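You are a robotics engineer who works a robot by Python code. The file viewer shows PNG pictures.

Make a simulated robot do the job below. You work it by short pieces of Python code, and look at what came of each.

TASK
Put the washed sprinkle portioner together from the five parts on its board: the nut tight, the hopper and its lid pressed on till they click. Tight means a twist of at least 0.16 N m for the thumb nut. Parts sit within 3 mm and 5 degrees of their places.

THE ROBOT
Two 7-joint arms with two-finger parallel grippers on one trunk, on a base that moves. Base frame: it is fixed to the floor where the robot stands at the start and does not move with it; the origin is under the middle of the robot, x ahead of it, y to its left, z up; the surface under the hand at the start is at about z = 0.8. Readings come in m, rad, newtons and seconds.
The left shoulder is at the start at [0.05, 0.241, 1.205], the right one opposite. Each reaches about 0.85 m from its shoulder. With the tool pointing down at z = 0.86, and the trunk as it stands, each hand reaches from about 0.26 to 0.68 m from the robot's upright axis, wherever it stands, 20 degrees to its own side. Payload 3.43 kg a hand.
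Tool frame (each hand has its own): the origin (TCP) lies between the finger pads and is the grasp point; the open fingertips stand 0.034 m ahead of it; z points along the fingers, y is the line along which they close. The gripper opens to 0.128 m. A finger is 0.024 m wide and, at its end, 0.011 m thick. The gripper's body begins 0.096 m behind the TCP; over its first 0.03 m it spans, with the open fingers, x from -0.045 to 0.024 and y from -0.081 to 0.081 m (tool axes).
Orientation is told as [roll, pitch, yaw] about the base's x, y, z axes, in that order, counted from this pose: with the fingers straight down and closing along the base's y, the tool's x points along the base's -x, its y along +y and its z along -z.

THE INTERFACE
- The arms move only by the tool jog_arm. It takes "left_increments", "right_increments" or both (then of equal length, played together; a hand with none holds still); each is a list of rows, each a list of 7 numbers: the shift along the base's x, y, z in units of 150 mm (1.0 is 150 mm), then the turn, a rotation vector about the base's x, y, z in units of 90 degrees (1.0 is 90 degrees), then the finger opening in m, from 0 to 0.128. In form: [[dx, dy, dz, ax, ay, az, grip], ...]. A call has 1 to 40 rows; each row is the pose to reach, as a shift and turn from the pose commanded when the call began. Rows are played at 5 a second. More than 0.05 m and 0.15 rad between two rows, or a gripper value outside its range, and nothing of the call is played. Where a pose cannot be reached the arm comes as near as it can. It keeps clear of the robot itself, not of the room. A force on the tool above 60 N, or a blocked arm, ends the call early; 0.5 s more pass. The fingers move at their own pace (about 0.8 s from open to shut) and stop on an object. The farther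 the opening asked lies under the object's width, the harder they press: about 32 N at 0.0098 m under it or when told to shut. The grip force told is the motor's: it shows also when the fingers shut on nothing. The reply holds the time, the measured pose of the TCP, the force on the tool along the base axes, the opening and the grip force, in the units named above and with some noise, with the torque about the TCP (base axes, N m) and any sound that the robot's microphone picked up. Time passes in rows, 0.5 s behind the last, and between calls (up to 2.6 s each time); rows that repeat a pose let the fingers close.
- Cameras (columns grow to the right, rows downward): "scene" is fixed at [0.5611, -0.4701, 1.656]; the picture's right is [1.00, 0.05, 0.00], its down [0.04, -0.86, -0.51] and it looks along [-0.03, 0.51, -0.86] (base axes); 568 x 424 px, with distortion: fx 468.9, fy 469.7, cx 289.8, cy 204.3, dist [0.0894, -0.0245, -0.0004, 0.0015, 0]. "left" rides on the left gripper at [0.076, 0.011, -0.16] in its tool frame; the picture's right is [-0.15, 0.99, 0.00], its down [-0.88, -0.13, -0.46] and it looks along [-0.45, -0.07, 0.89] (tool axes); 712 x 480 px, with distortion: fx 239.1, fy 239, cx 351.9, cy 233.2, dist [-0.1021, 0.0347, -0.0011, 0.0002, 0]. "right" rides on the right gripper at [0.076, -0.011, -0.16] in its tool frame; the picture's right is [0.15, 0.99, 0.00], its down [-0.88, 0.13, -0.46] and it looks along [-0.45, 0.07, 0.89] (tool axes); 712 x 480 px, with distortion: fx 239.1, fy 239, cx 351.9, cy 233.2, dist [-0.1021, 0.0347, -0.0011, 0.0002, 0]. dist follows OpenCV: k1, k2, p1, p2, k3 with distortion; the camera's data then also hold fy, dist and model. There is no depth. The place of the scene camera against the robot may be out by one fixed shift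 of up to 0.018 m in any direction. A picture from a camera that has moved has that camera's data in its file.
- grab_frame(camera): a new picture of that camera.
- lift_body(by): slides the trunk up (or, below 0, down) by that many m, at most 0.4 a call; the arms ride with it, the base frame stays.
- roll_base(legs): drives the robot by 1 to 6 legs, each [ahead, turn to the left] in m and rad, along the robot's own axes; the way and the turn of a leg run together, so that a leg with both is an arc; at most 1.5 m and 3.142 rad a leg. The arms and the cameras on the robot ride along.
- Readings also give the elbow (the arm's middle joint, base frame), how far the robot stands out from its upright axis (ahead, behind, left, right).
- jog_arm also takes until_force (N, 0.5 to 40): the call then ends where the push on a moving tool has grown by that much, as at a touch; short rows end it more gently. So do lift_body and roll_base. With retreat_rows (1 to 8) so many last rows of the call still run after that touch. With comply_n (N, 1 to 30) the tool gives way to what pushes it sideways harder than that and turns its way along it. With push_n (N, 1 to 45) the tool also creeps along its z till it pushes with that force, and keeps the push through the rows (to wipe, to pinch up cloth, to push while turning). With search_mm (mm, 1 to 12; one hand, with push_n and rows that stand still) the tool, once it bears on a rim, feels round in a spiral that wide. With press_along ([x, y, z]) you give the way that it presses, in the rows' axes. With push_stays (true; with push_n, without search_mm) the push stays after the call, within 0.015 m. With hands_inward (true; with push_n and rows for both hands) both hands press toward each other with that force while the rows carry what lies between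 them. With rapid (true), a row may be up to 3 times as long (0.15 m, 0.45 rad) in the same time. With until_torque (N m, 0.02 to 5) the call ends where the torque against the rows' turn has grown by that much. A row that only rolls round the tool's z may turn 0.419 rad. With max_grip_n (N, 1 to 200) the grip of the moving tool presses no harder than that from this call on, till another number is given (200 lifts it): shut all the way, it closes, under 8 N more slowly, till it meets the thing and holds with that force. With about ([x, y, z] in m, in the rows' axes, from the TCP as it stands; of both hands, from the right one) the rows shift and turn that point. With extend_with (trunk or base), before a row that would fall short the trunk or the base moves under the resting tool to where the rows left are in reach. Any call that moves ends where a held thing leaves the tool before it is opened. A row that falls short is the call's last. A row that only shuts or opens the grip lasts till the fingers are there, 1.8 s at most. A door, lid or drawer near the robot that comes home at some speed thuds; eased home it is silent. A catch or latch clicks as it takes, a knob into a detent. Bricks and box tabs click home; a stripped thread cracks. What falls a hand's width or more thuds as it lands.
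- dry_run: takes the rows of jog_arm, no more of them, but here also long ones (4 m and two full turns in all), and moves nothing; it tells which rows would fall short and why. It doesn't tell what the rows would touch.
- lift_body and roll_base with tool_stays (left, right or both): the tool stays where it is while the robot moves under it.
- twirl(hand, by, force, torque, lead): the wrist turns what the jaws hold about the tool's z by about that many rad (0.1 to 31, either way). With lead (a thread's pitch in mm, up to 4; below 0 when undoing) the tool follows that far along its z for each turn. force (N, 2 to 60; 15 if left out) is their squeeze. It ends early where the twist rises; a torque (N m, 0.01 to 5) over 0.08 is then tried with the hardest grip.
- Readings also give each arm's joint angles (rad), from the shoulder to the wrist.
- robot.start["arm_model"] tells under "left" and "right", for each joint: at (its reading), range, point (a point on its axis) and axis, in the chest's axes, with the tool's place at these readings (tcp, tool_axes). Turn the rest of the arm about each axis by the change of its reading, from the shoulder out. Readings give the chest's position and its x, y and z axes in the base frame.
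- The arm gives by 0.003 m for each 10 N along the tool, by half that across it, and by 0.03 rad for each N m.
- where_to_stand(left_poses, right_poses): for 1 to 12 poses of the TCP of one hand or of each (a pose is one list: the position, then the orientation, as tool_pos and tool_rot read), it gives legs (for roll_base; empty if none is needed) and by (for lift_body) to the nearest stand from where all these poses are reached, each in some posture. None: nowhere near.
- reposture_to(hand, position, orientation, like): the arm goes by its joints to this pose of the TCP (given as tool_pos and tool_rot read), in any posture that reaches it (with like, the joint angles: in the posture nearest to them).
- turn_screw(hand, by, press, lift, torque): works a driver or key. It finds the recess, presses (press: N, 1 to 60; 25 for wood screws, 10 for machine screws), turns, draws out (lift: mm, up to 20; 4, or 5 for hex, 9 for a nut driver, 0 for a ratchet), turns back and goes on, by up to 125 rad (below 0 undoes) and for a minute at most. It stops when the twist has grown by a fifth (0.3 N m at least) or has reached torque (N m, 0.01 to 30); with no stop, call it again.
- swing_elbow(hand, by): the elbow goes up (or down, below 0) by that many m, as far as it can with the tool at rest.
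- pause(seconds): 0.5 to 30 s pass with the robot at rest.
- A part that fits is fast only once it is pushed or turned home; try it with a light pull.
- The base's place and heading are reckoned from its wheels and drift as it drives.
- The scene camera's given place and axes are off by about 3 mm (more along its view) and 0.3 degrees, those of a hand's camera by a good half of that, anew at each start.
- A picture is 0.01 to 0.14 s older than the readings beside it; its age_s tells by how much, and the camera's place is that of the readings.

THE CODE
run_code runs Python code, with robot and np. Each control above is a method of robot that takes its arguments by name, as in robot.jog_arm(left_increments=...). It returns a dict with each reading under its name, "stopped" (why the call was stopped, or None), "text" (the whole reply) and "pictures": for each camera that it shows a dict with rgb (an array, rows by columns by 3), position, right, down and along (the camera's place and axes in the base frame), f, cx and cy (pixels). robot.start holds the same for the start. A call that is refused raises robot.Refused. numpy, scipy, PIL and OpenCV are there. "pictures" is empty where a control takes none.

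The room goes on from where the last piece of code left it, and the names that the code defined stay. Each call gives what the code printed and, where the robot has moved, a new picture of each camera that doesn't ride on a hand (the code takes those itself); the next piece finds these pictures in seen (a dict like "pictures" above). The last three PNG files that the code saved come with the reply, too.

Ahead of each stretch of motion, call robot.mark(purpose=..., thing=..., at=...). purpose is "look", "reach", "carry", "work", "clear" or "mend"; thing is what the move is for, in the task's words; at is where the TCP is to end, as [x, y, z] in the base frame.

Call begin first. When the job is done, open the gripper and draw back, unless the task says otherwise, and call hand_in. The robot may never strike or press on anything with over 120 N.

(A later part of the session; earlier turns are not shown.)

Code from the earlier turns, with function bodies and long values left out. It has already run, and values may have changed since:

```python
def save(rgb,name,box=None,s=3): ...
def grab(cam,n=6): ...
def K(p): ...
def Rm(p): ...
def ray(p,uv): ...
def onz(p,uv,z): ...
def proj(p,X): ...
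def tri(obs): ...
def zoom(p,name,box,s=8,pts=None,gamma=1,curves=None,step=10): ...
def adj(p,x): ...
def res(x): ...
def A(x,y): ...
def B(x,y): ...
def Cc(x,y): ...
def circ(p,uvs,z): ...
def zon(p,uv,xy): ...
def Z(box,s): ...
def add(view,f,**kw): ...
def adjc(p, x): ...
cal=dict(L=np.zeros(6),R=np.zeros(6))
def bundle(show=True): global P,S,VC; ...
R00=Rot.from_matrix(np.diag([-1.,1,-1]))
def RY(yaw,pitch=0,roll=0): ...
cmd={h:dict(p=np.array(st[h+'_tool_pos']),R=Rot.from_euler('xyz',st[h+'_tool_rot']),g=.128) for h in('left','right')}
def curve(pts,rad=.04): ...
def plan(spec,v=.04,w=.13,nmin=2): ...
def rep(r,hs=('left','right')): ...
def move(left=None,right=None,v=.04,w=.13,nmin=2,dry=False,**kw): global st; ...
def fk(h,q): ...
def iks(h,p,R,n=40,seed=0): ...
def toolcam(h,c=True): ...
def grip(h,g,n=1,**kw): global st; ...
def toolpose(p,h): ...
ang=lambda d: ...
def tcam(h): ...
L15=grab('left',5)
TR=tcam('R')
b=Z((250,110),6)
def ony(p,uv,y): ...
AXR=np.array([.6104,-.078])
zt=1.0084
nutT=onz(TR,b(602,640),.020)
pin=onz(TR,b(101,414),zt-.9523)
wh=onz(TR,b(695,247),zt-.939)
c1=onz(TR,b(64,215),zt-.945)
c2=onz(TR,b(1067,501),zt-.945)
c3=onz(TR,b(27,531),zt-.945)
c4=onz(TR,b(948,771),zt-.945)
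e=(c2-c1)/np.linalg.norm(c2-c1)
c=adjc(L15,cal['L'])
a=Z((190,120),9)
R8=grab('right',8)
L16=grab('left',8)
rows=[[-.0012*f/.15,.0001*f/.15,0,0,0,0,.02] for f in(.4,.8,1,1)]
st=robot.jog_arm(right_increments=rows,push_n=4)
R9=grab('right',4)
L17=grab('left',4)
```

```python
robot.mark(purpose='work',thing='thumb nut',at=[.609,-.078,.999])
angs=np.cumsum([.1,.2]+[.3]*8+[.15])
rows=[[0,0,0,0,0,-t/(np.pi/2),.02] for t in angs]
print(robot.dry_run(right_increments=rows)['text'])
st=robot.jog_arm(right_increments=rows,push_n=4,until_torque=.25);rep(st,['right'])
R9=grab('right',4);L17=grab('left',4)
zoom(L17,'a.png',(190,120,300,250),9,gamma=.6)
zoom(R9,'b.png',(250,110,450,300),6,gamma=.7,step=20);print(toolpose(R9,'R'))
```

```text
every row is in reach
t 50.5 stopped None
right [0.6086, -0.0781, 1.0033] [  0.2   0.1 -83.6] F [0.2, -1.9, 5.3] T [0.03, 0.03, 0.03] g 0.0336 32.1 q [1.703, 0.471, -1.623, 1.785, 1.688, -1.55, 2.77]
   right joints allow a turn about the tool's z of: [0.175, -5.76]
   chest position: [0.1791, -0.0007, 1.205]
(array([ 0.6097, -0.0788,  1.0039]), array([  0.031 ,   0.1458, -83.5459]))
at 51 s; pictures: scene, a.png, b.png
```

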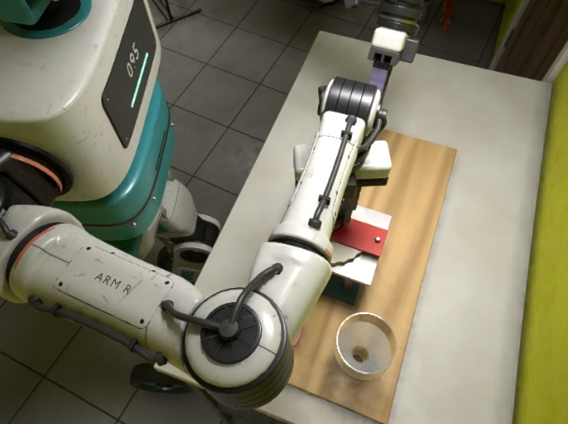

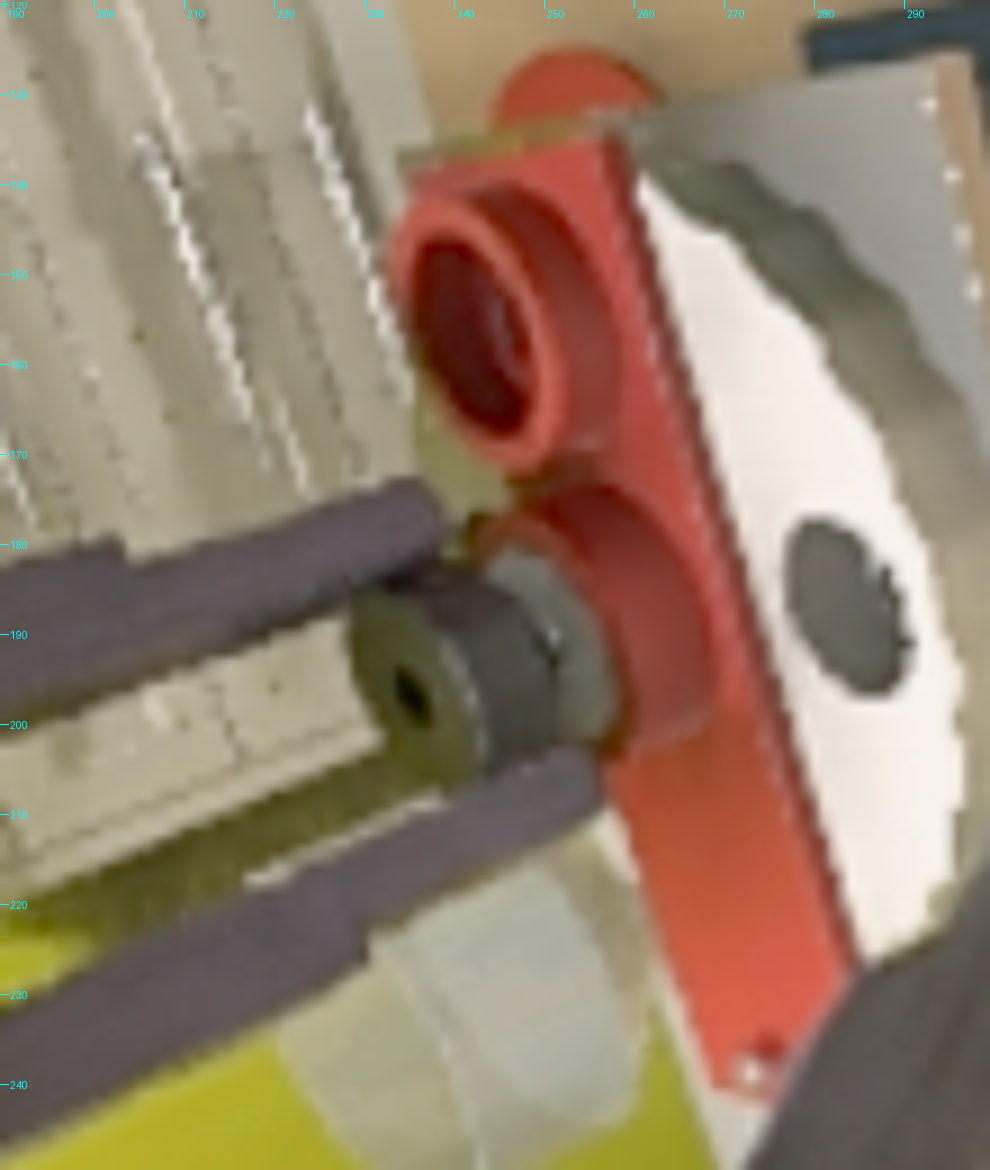

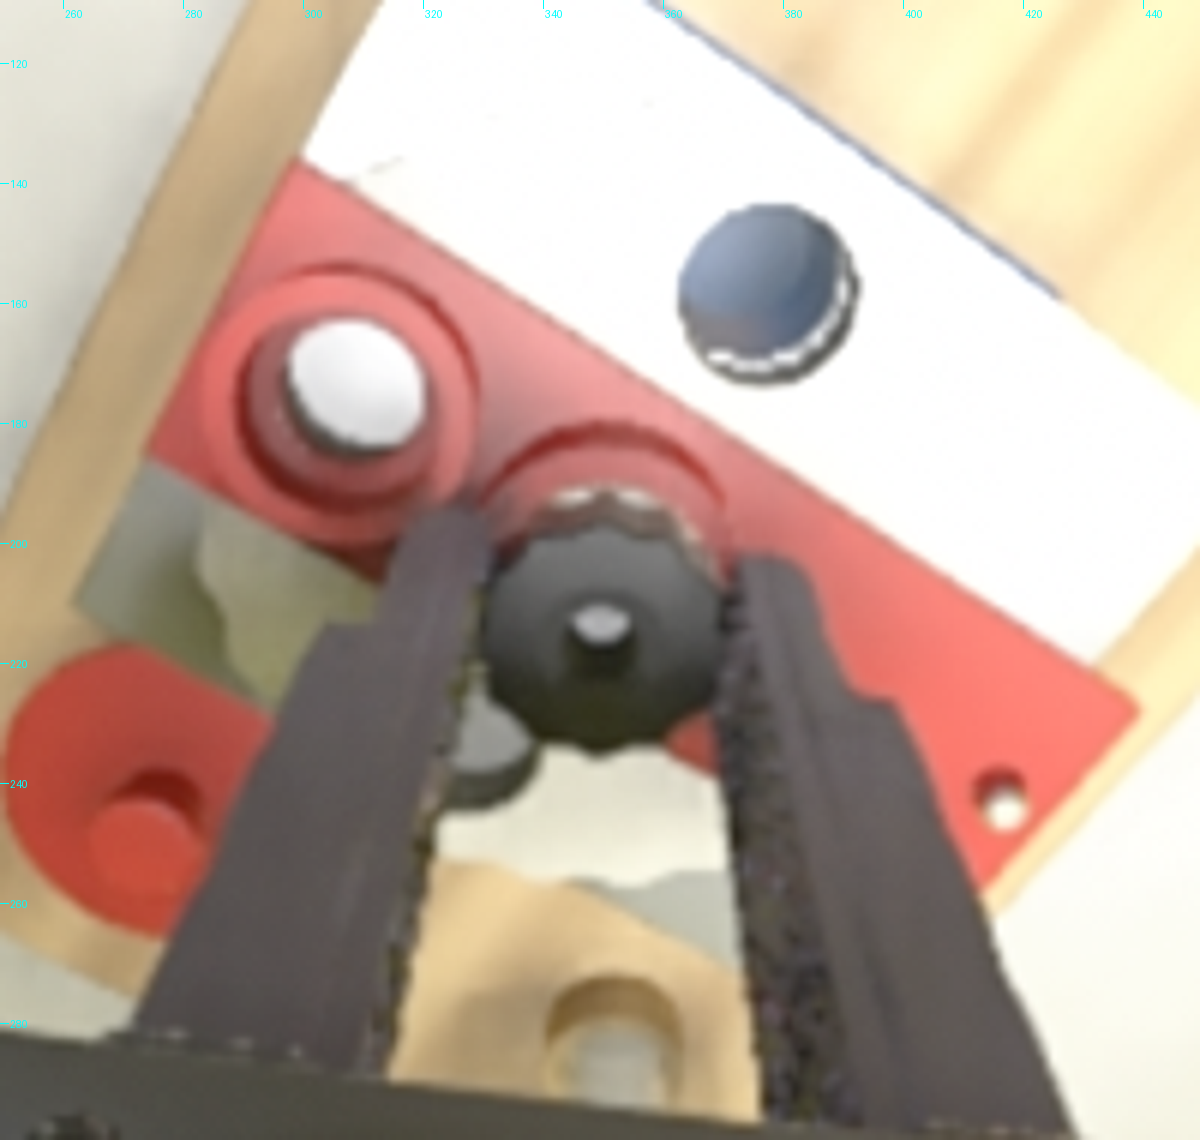

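```python
st=robot.twirl(hand='right',by=15,force=15,torque=.24,lead=1.5);rep(st,['right']);print({k:v for k,v in st.items() if not k.startswith(('left','right','text','pict'))})
R10=grab('right',4);L18=grab('left',4)
zoom(L18,'a.png',(190,120,300,250),9,gamma=.6)
zoom(R10,'b.png',(250,110,450,300),6,gamma=.7,step=20);print(toolpose(R10,'R'))
```

```text
t 88.8 stopped None
right [0.6069, -0.0775, 0.9988] [  0.3  -0.5 -43. ] F [-0.5, 0.1, -0.1] T [0.06, 0.01, 0.01] g 0.0518 0.1 q [1.215, 0.361, -1.045, 1.796, 1.295, -2.012, 2.033]
   left_mean force: [-0.06, -0.09, -0.32]
   right_mean force: [-0.43, -0.02, -0.31]
   chest position: [0.1796, -0.0005, 1.2047]
   fingers rolled: 14.992
   strokes: 6
{'stopped': None, 't': 88.8, 'trunk travel left (down, up)': [-0.376, 0.025], 'robot x, y, heading': [0.1779, -0.006, -0.002], 'stands out': [0.585, 0.28, 0.498, 0.4], 'chest position': [0.1796, -0.0005, 1.2047], 'chest axes': [[1.0, 0.0013, 0.0], [-0.0013, 1.0, 0.0], [0.0, 0.0, 1.0]], 'fingers rolled': 14.992, 'strokes': 6}
(array([ 0.6088, -0.0778,  1.0002]), array([  0.259 ,  -0.4144, -43.0615]))
at 89 s; pictures: scene, a.png, b.png
```

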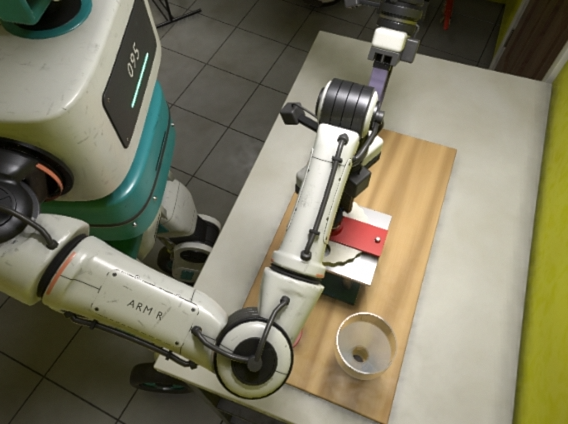

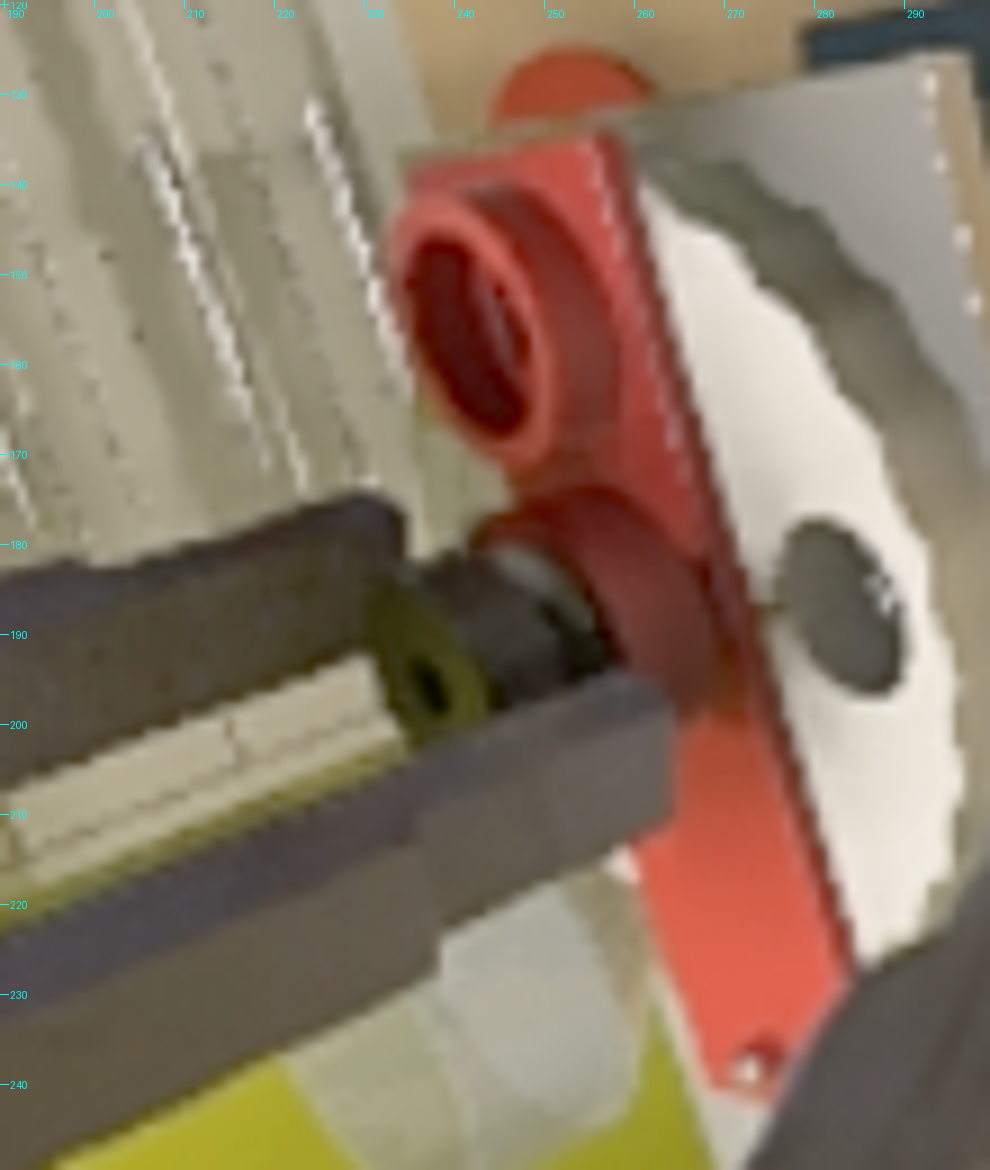

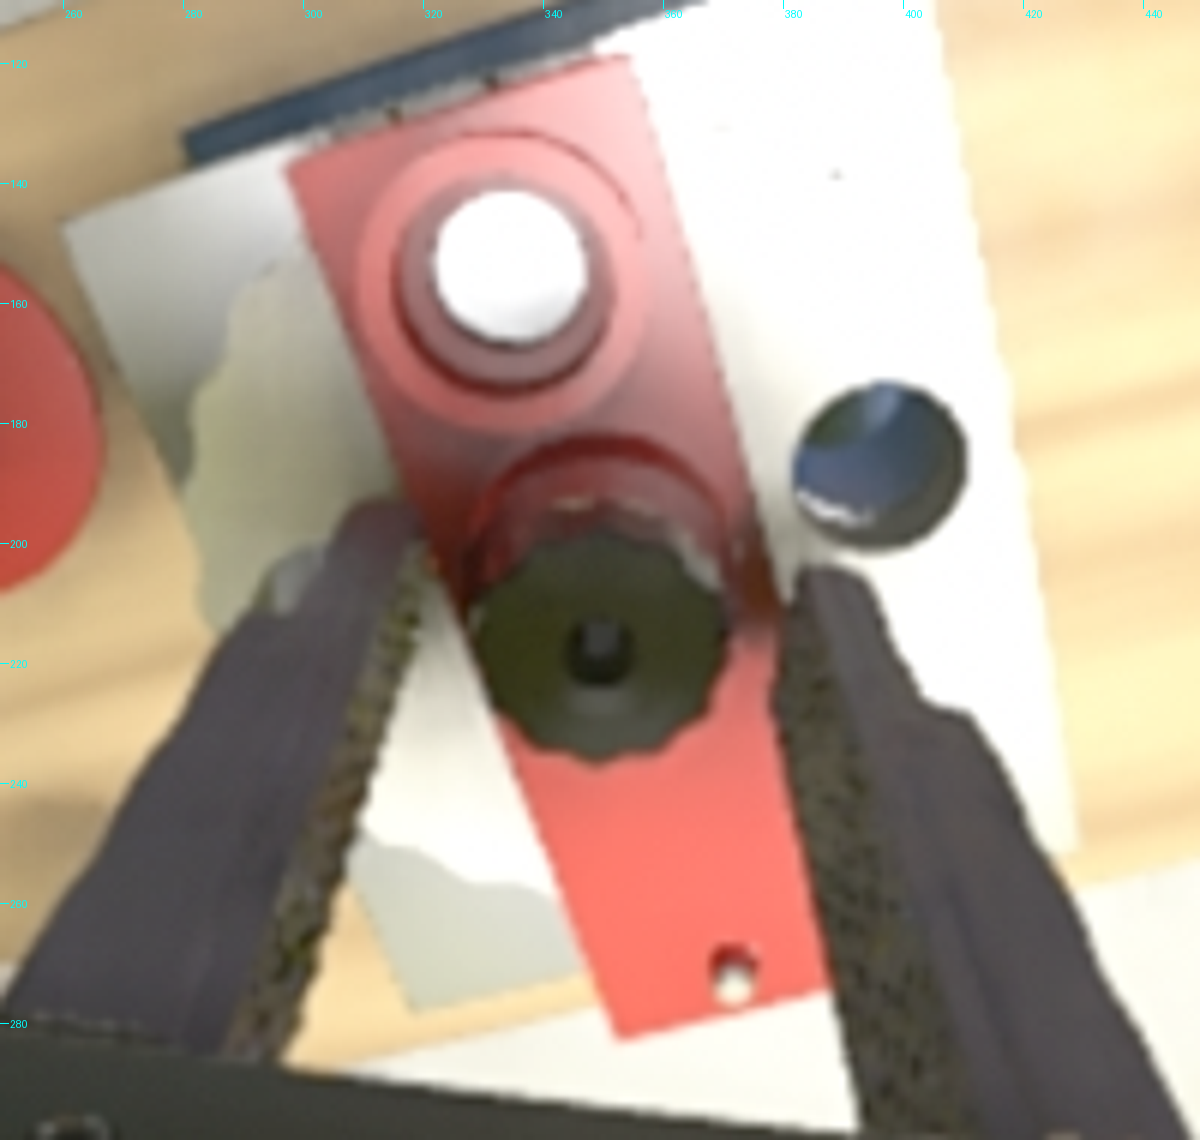

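```python
print(ony(c,a(430,690),-.078),st['right_elbow'])
st=robot.swing_elbow(hand='right',by=.13);rep(st,['right'])
st=robot.twirl(hand='right',by=22,force=15,torque=.24,lead=.4);rep(st,['right'])
R10=grab('right',4);L18=grab('left',4)
zoom(L18,'a.png',(190,120,300,250),9,gamma=.6)
zoom(R10,'b.png',(250,110,450,300),6,gamma=.7,step=20);print(toolpose(R10,'R'))
```

```text
[ 0.6093 -0.078   0.9792] [0.5122, -0.3332, 1.1089]
t 90.1 stopped None
right [0.6093, -0.0781, 0.9995] [  0.3  -0.6 -43. ] F [0.5, -0.2, 0.6] T [0.0, 0.0, 0.01] g 0.0518 0.0 q [1.7, 0.469, -1.63, 1.798, 1.672, -1.545, 2.075]
   chest position: [0.1796, -0.0004, 1.2049]
t 118.3 stopped the twist at the wrist rose to the torque asked for
right [0.6084, -0.0779, 0.9974] [-0.7 -0.2 91. ] F [-0.5, -0.5, -0.8] T [-0.02, 0.02, 0.0] g 0.0521 0.0 q [1.408, 0.445, -1.285, 1.801, 1.464, -1.805, -0.267]
   left_mean force: [-0.34, -0.31, 0.15]
   right_mean force: [-0.07, 0.16, -0.26]
   chest position: [0.1796, -0.0006, 1.2049]
   fingers rolled: 7.069
   strokes: 5
   stopped: the twist at the wrist rose to the torque asked for
(array([ 0.6088, -0.0792,  0.998 ]), array([-0.7025, -0.203 , 90.9704]))
at 118 s; pictures: scene, a.png, b.png
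```

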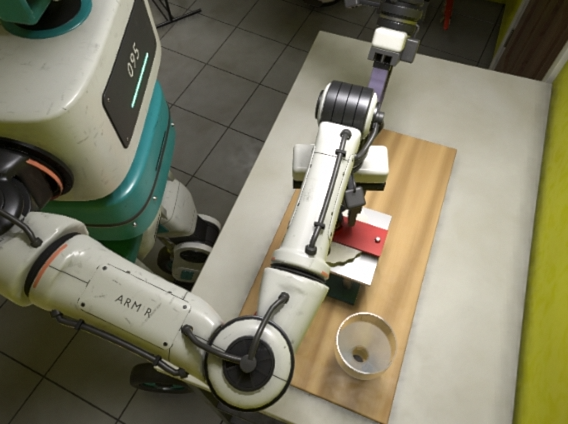

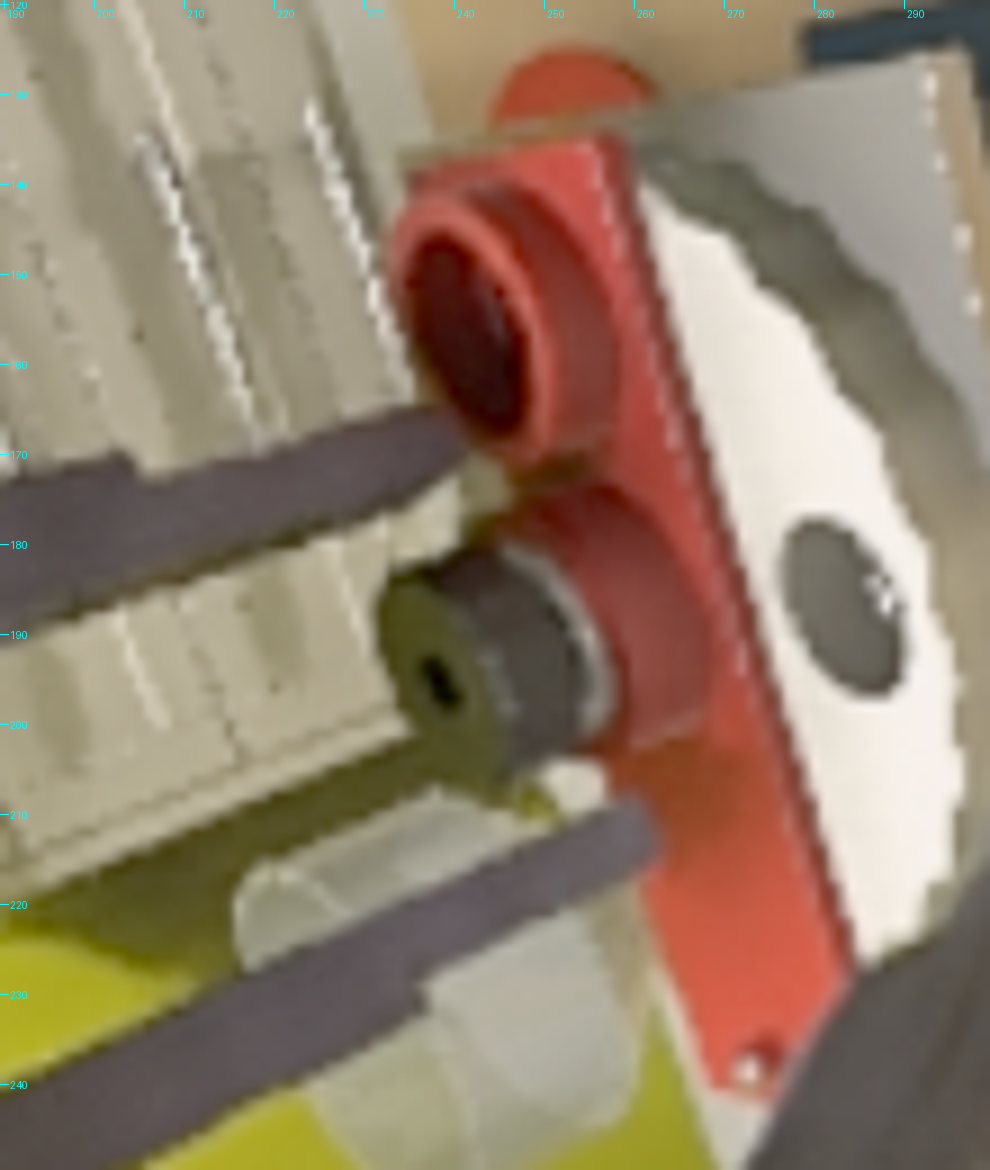

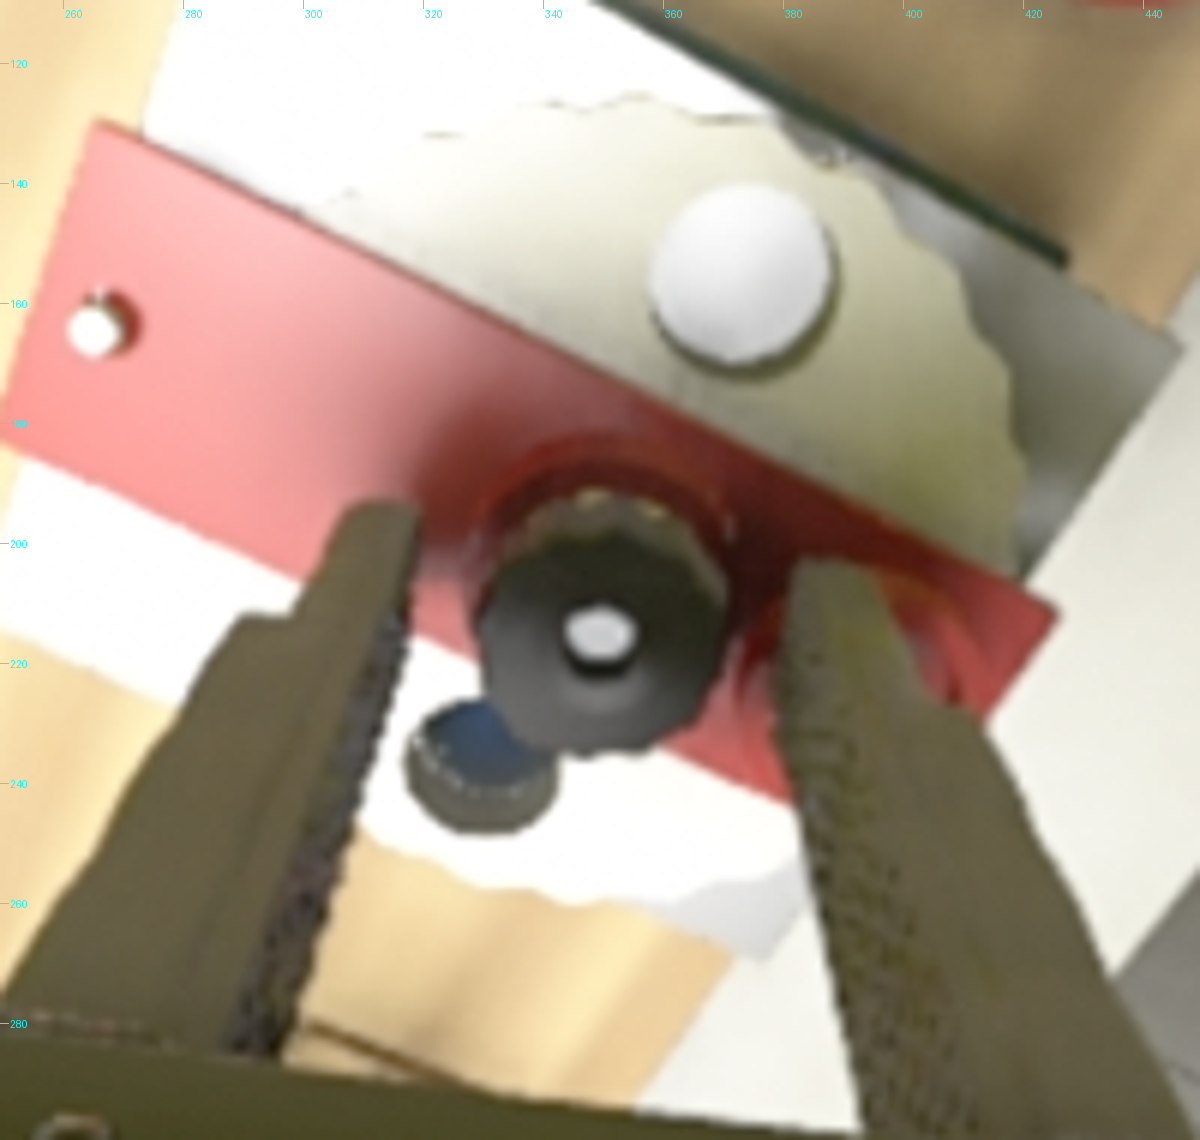

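```python
cmd['right']=dict(p=np.array([.6085,-.0785,.9973]),R=RY(91,-.3,-.7),g=.052)
mR=dict(p=[.6643,-.2720,1.0],R=RY(75,-.1),g=.128,gs=(.1,.7),rs=(.1,.9),via=[[.6085,-.0785,1.05],[.6643,-.272,1.05]],rad=.035)
move(right=mR,dry=True)
robot.mark(purpose='reach',thing='hopper',at=[.6643,-.272,.944])
move(right=mR)
R11=grab('right',5);L19=grab('left',6)
zoom(L19,'a.png',(190,120,300,270),8,gamma=.7)
zoom(R11,'b.png',(250,110,450,300),6,gamma=.9,step=20);print(toolpose(R11,'R'))
```

```text
10 every row is in reach
t 120.7 stopped None
right [0.6648, -0.2725, 0.9989] [ 0.1  0.1 75.5] F [-0.2, -0.2, -1.2] T [0.02, -0.02, 0.02] g 0.1282 0.0 q [1.543, 0.894, -1.438, 1.682, 1.567, -1.686, -0.525]
   right joints allow a turn about the tool's z of: [3.491, -2.443]
   chest position: [0.1796, -0.0006, 1.2054]
(array([ 0.6631, -0.2741,  0.9995]), array([ 0.128 ,  0.1837, 75.2864]))
at 121 s; pictures: scene, a.png, b.png
```

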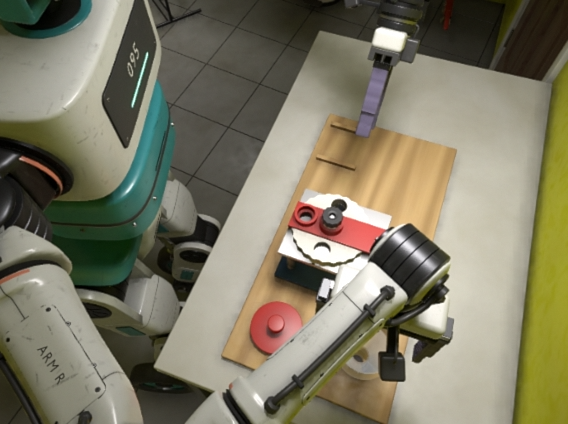

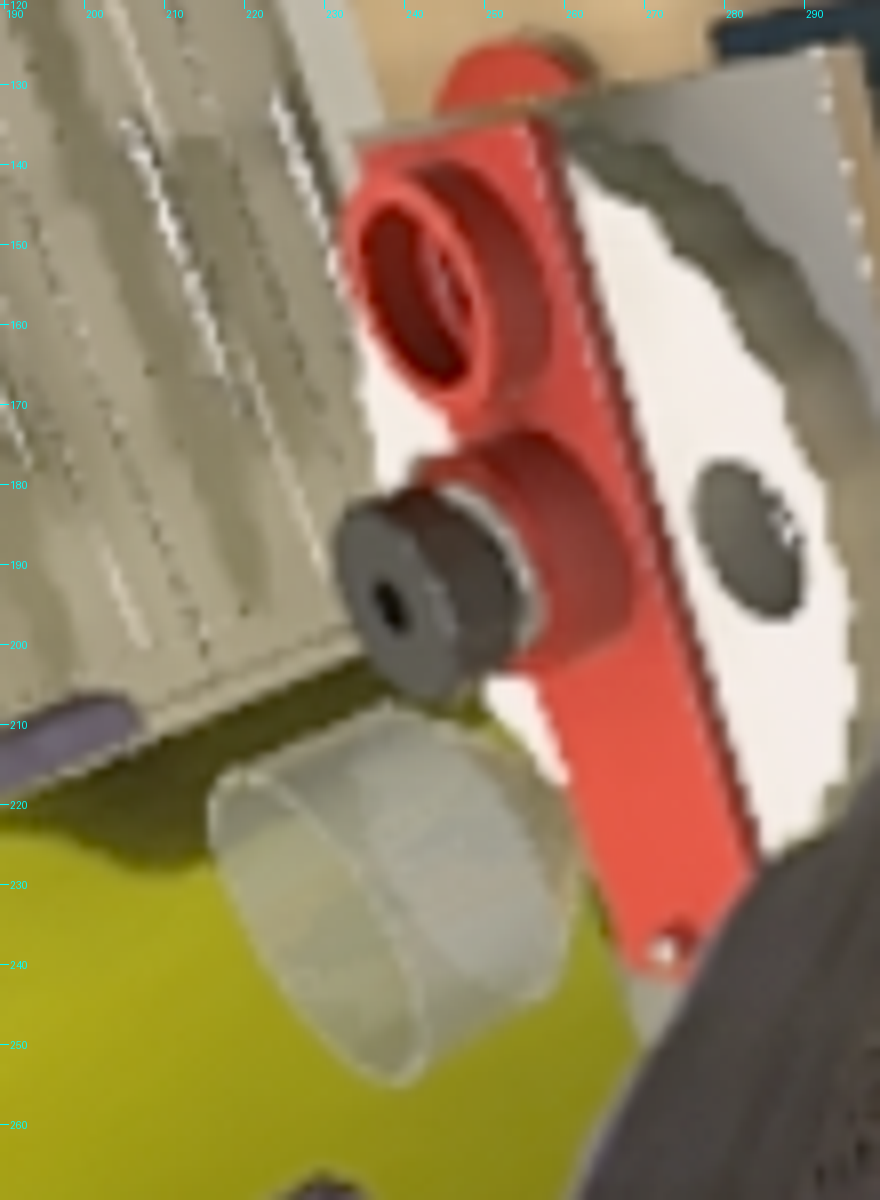

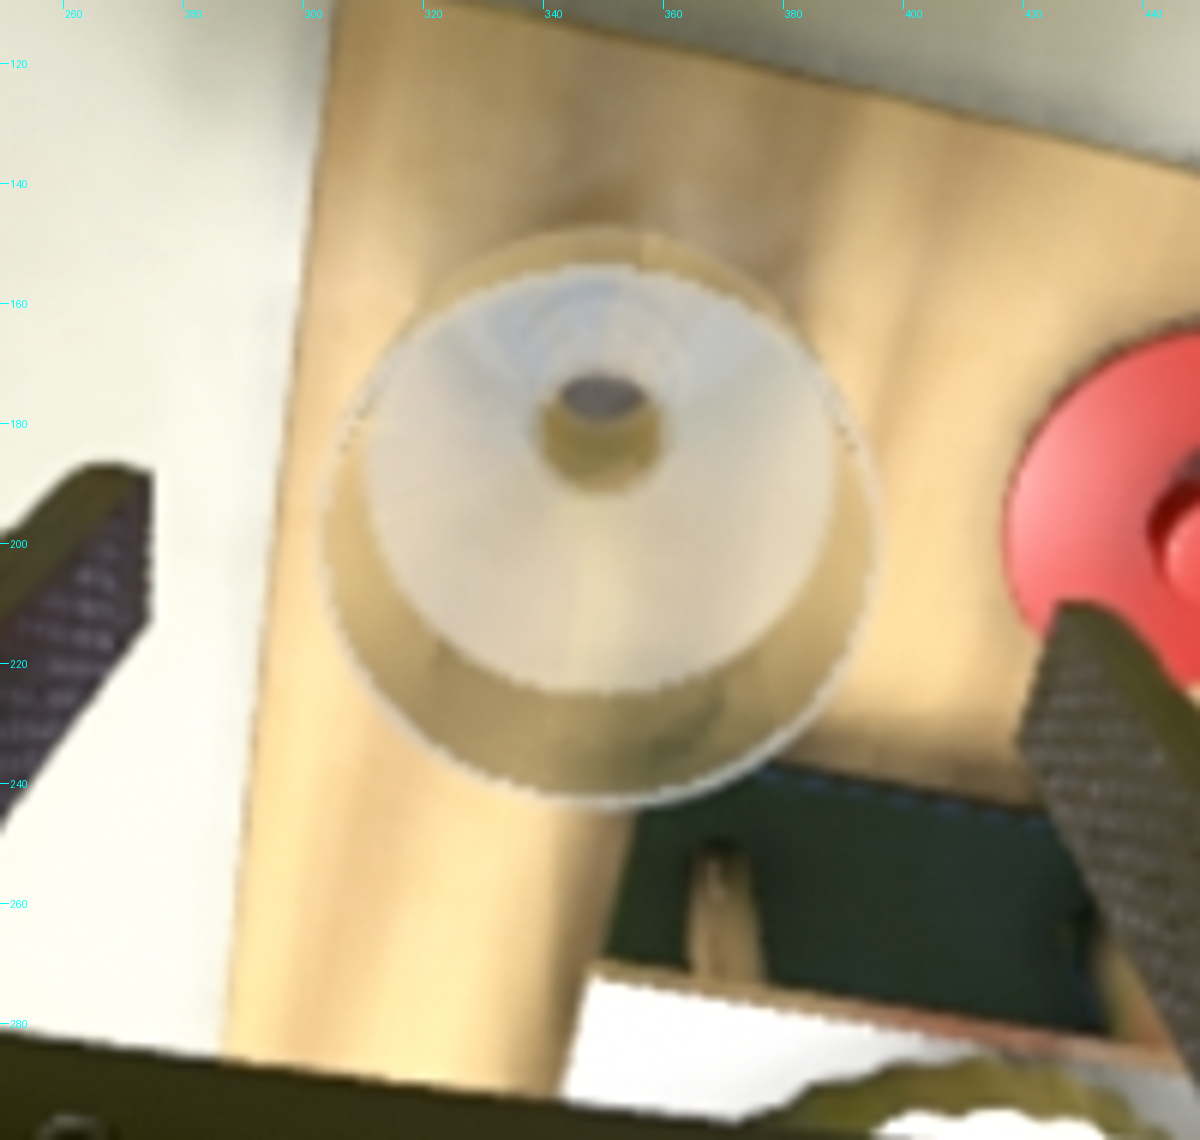

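```python
cc,dd=circ(TR,[b(317,535),b(400,718),b(600,810),b(800,722),b(884,535),b(600,264)],.0555);print(cc,dd)
print('cyl bottom',zon(TR,b(600,694),onz(TR,b(600,797),.0555)[:2]))
d=RY(75.4).apply(R00.apply(np.r_[cc-[.0004,.0003],0]));print(d)
Rx=grab('right',2);df=np.abs(Rx['rgb'][140:250,300:400].astype(float)-R11['rgb'][140:250,300:400]).mean();print(df)
hp=cmd['right']['p'][:2]+d[:2]
if df<6 and np.linalg.norm(d)<.005:
    move(right=dict(p=[*hp,.942],g=.112),v=.02)
    R12=grab('right',3)
    grip('right',.075)
R13=grab('right',4)
zoom(R12,'a.png',(250,110,450,300),6,gamma=.9,step=20);zoom(R13,'b.png',(250,110,450,300),6,gamma=.9,step=20)
```

```text
[-0.0008 -0.0001] 0.0896
cyl bottom [-0.0438  0.0057  0.0968]
[0.0007 0.001  0.    ]
4.189636363636364
t 121.9 stopped None
right [0.665, -0.2699, 0.9416] [ 0.2  0.2 75.5] F [-0.4, -0.2, -0.3] T [0.02, 0.03, -0.01] g 0.112 0.1 q [1.435, 0.887, -1.471, 1.679, 1.487, -1.578, -0.527]
   right joints allow a turn about the tool's z of: [3.491, -2.443]
   chest position: [0.1796, -0.0005, 1.2054]
t 122.9 stopped None
right [0.6644, -0.2702, 0.943] [ 0.2  0.2 75.5] F [0.6, -0.8, -0.2] T [0.04, 0.0, -0.03] g 0.089 32.3 q [1.436, 0.888, -1.471, 1.679, 1.487, -1.58, -0.527]
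   left_mean force: [-0.09, -0.1, 0.07]
   right_mean force: [0.07, 0.16, -0.03]
   right joints allow a turn about the tool's z of: [3.491, -2.443]
   chest position: [0.1796, -0.0005, 1.2054]
at 123 s; pictures: scene, a.png, b.png
```

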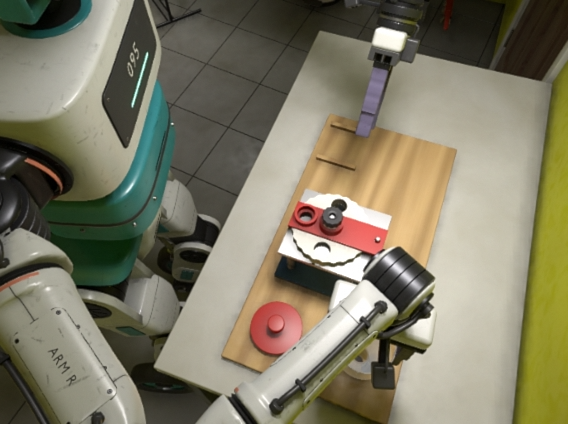

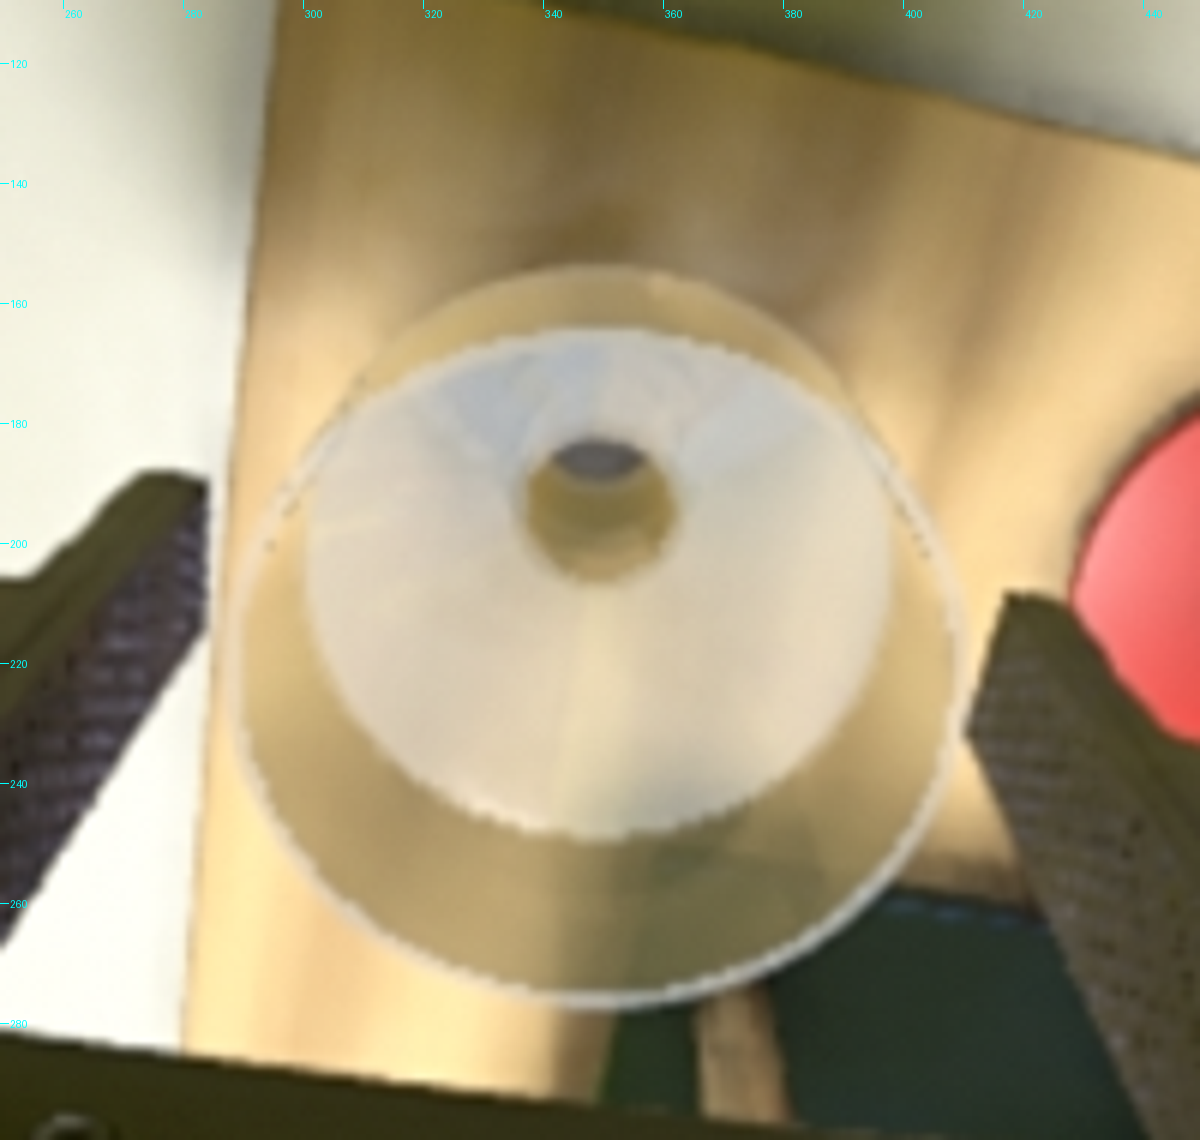

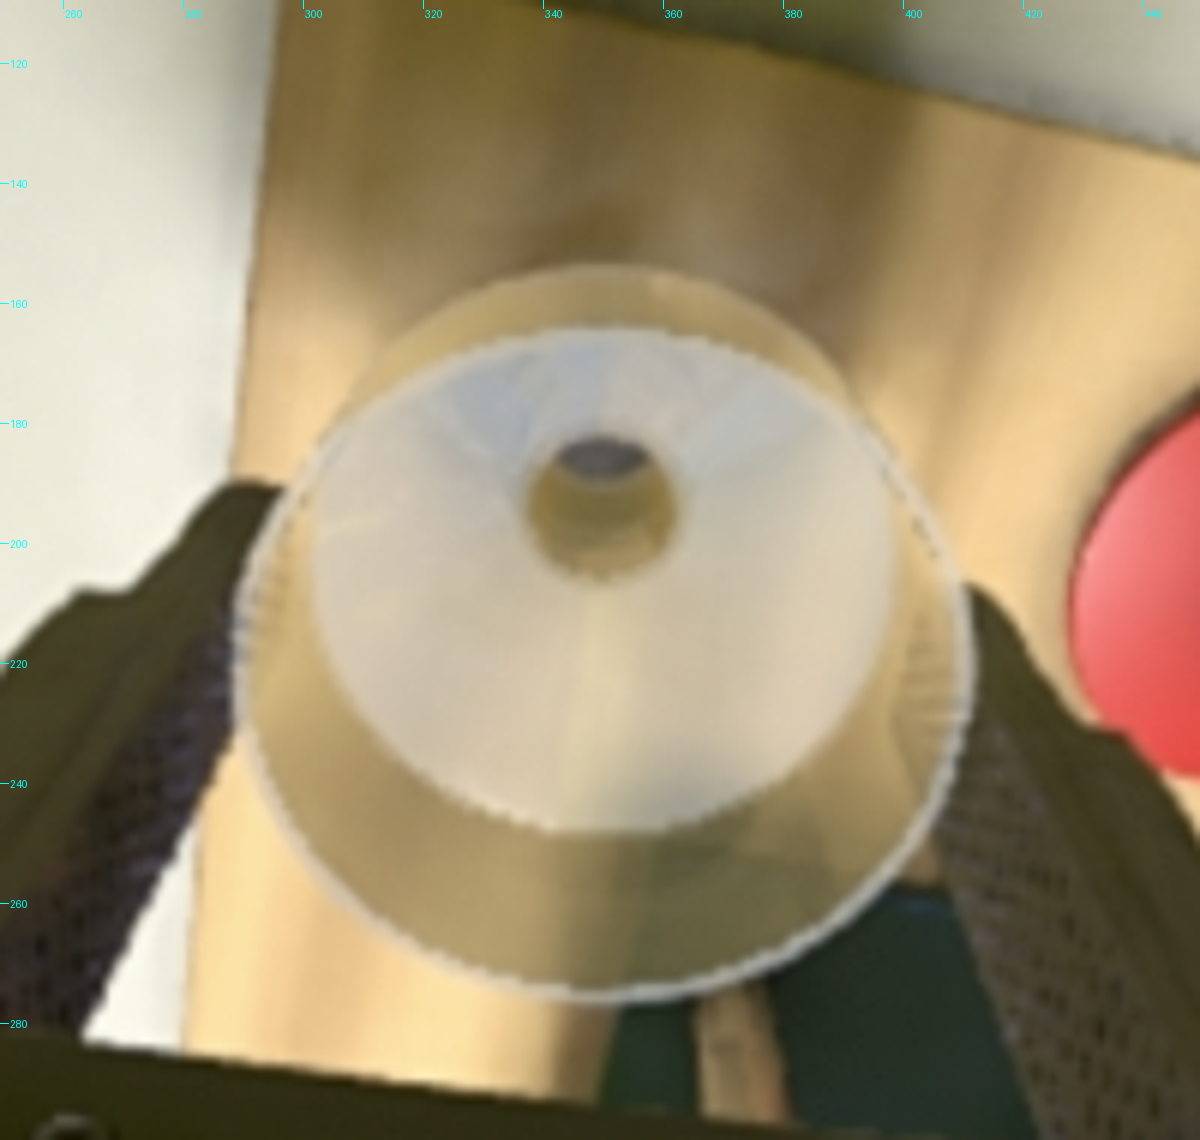

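```python
cc,dd=circ(TR,[b(231,660),b(320,885),b(600,1007),b(890,885),b(979,660),b(600,327)],-.002);print(cc,dd)
d=RY(75.4).apply(R00.apply(np.r_[cc-[.0004,.0003],0]));print(d)
sk=np.array([.5654,-.0645])-d[:2]
mR=dict(p=[*sk,1.10],via=[[*hp,1.13],[*sk,1.135]],rad=.06)
rows=plan({'right':mR});t_=robot.dry_run(**rows)['text'];print(t_)
if 'every row' in t_:
    robot.mark(purpose='carry',thing='hopper',at=[*sk,1.08])
    move(right=mR)
R14=grab('right',5);L20=grab('left',6)
zoom(L20,'a.png',(110,100,300,240),7,gamma=.7)
zoom(R14,'b.png',(250,90,450,290),6,gamma=.9,step=20);print(toolpose(R14,'R'))
```

```text
[0.0011 0.0007] 0.0909
[-0.0005 -0.0005  0.    ]
every row is in reach
t 126.1 stopped None
right [0.5658, -0.064, 1.1009] [ 0.   0.1 75.3] F [-0.3, -0.4, -0.2] T [0.03, -0.03, 0.01] g 0.089 32.0 q [1.923, 0.443, -1.548, 1.836, 1.927, -1.655, 0.098]
   right joints allow a turn about the tool's z of: [3.491, -3.142]
   chest position: [0.1795, -0.0006, 1.2046]
(array([ 0.5671, -0.0644,  1.1015]), array([ 0.0144,  0.0292, 75.2242]))
at 126 s; pictures: scene, a.png, b.png
```

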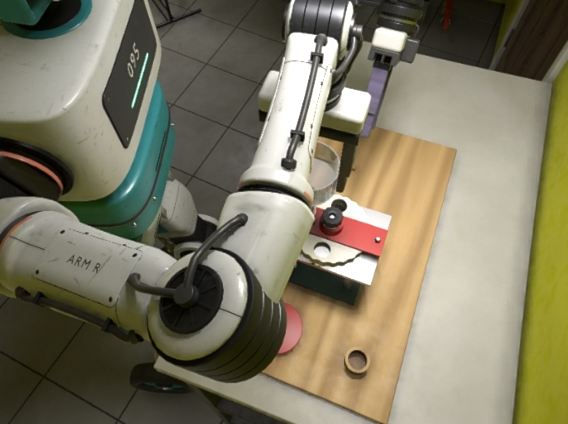

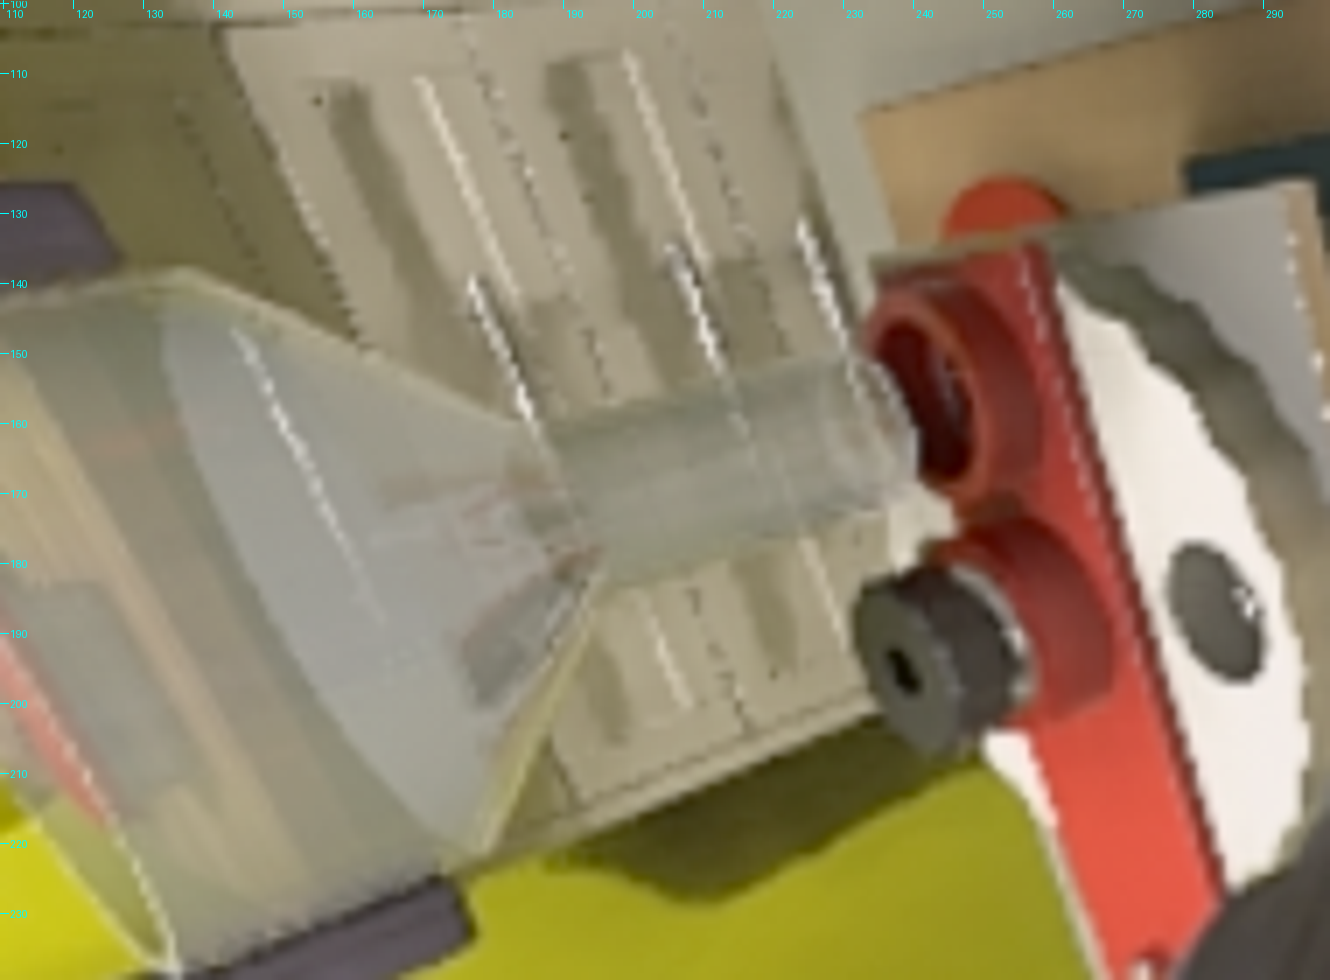

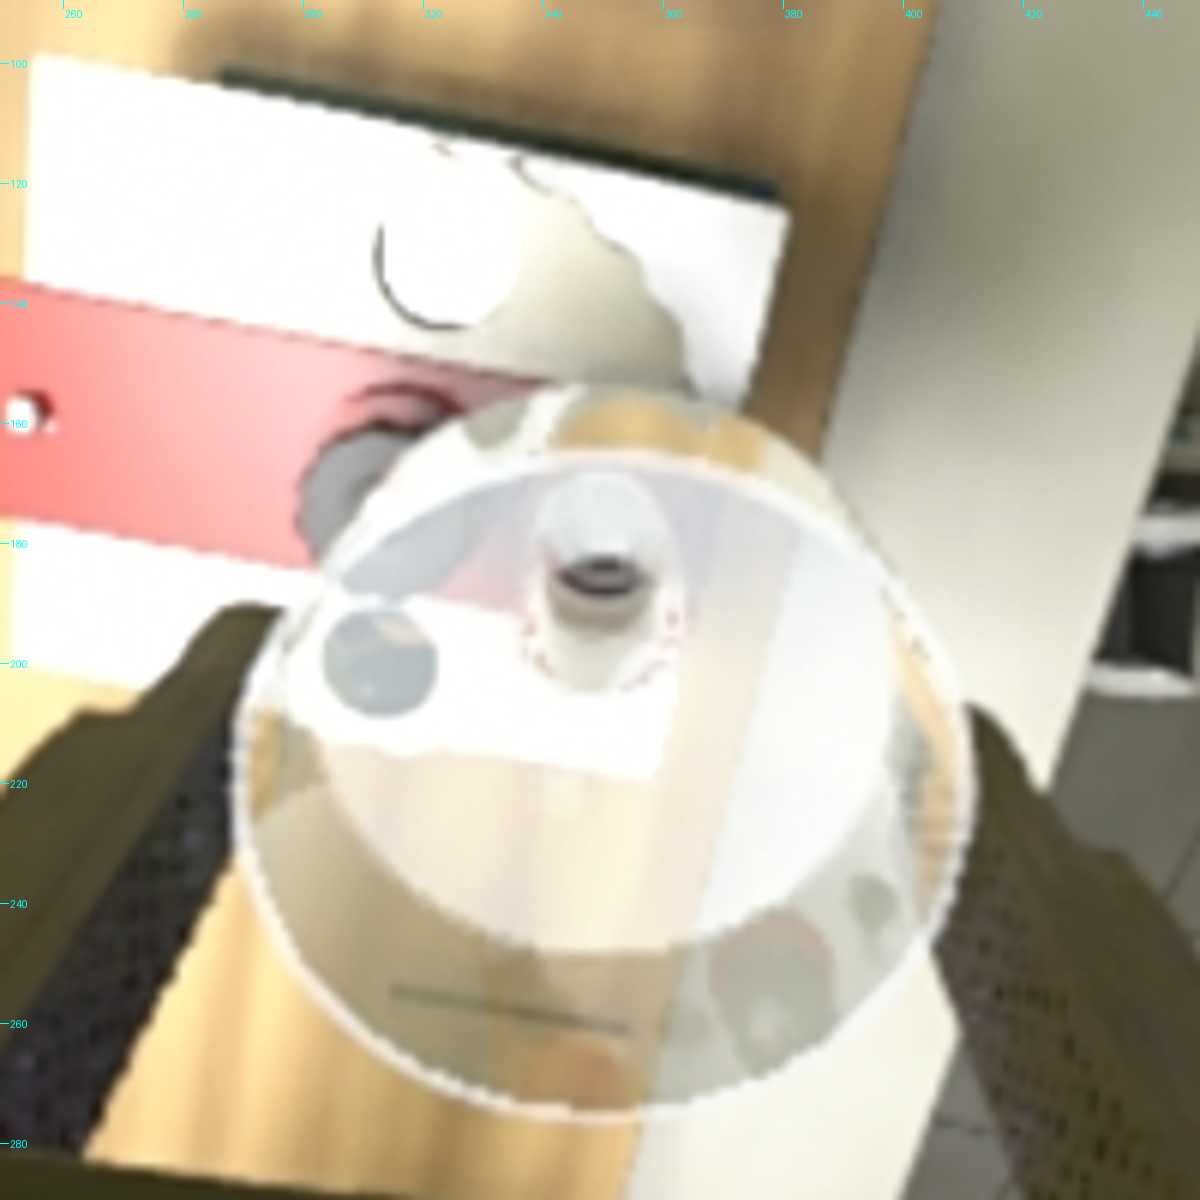

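```python
a=Z((110,100),7);b2=Z((250,90),6);zt=1.101
for e1,e2 in(((830,358),(880,513)),((600,412),(660,573)),((185,268),(480,858))):
    print('axis',(ony(c,a(*e1),-.064)+ony(c,a(*e2),-.064))/2)
print('socket',(ony(c,a(900,320),-.064)+ony(c,a(950,483),-.064))/2)
pin=onz(TR,b2(21,414),zt-.9523);p1=onz(TR,b2(35,51),zt-.9195);p2=onz(TR,b2(791,211),zt-.9195);e=(p2-p1)/np.linalg.norm(p2-p1);n=np.array([-e[1],e[0],0])
wh=onz(TR,b2(380,662),zt-.939)
print('socket T',pin+.128*e,wh+.046*e-.046*n,p2+.0705*n-.0255*e)
print('stem',onz(TR,b2(603,578),.133),onz(TR,b2(603,600),.133),onz(TR,b(602,509),.086))
```

```text
axis [ 0.5675 -0.064   0.9708]
axis [ 0.566  -0.064   1.0127]
axis [ 0.565 -0.064  1.058]
socket [ 0.5651 -0.064   0.9545]
socket T [-0.0005  0.0009  0.1487] [0.0004 0.0008 0.162 ] [-0.0009  0.0013  0.1815]
stem [-0.0069  0.0004  0.133 ] [-0.0116  0.0011  0.133 ] [-0.0027  0.0001  0.086 ]
at 126 s; pictures: none, as the robot has not moved
```

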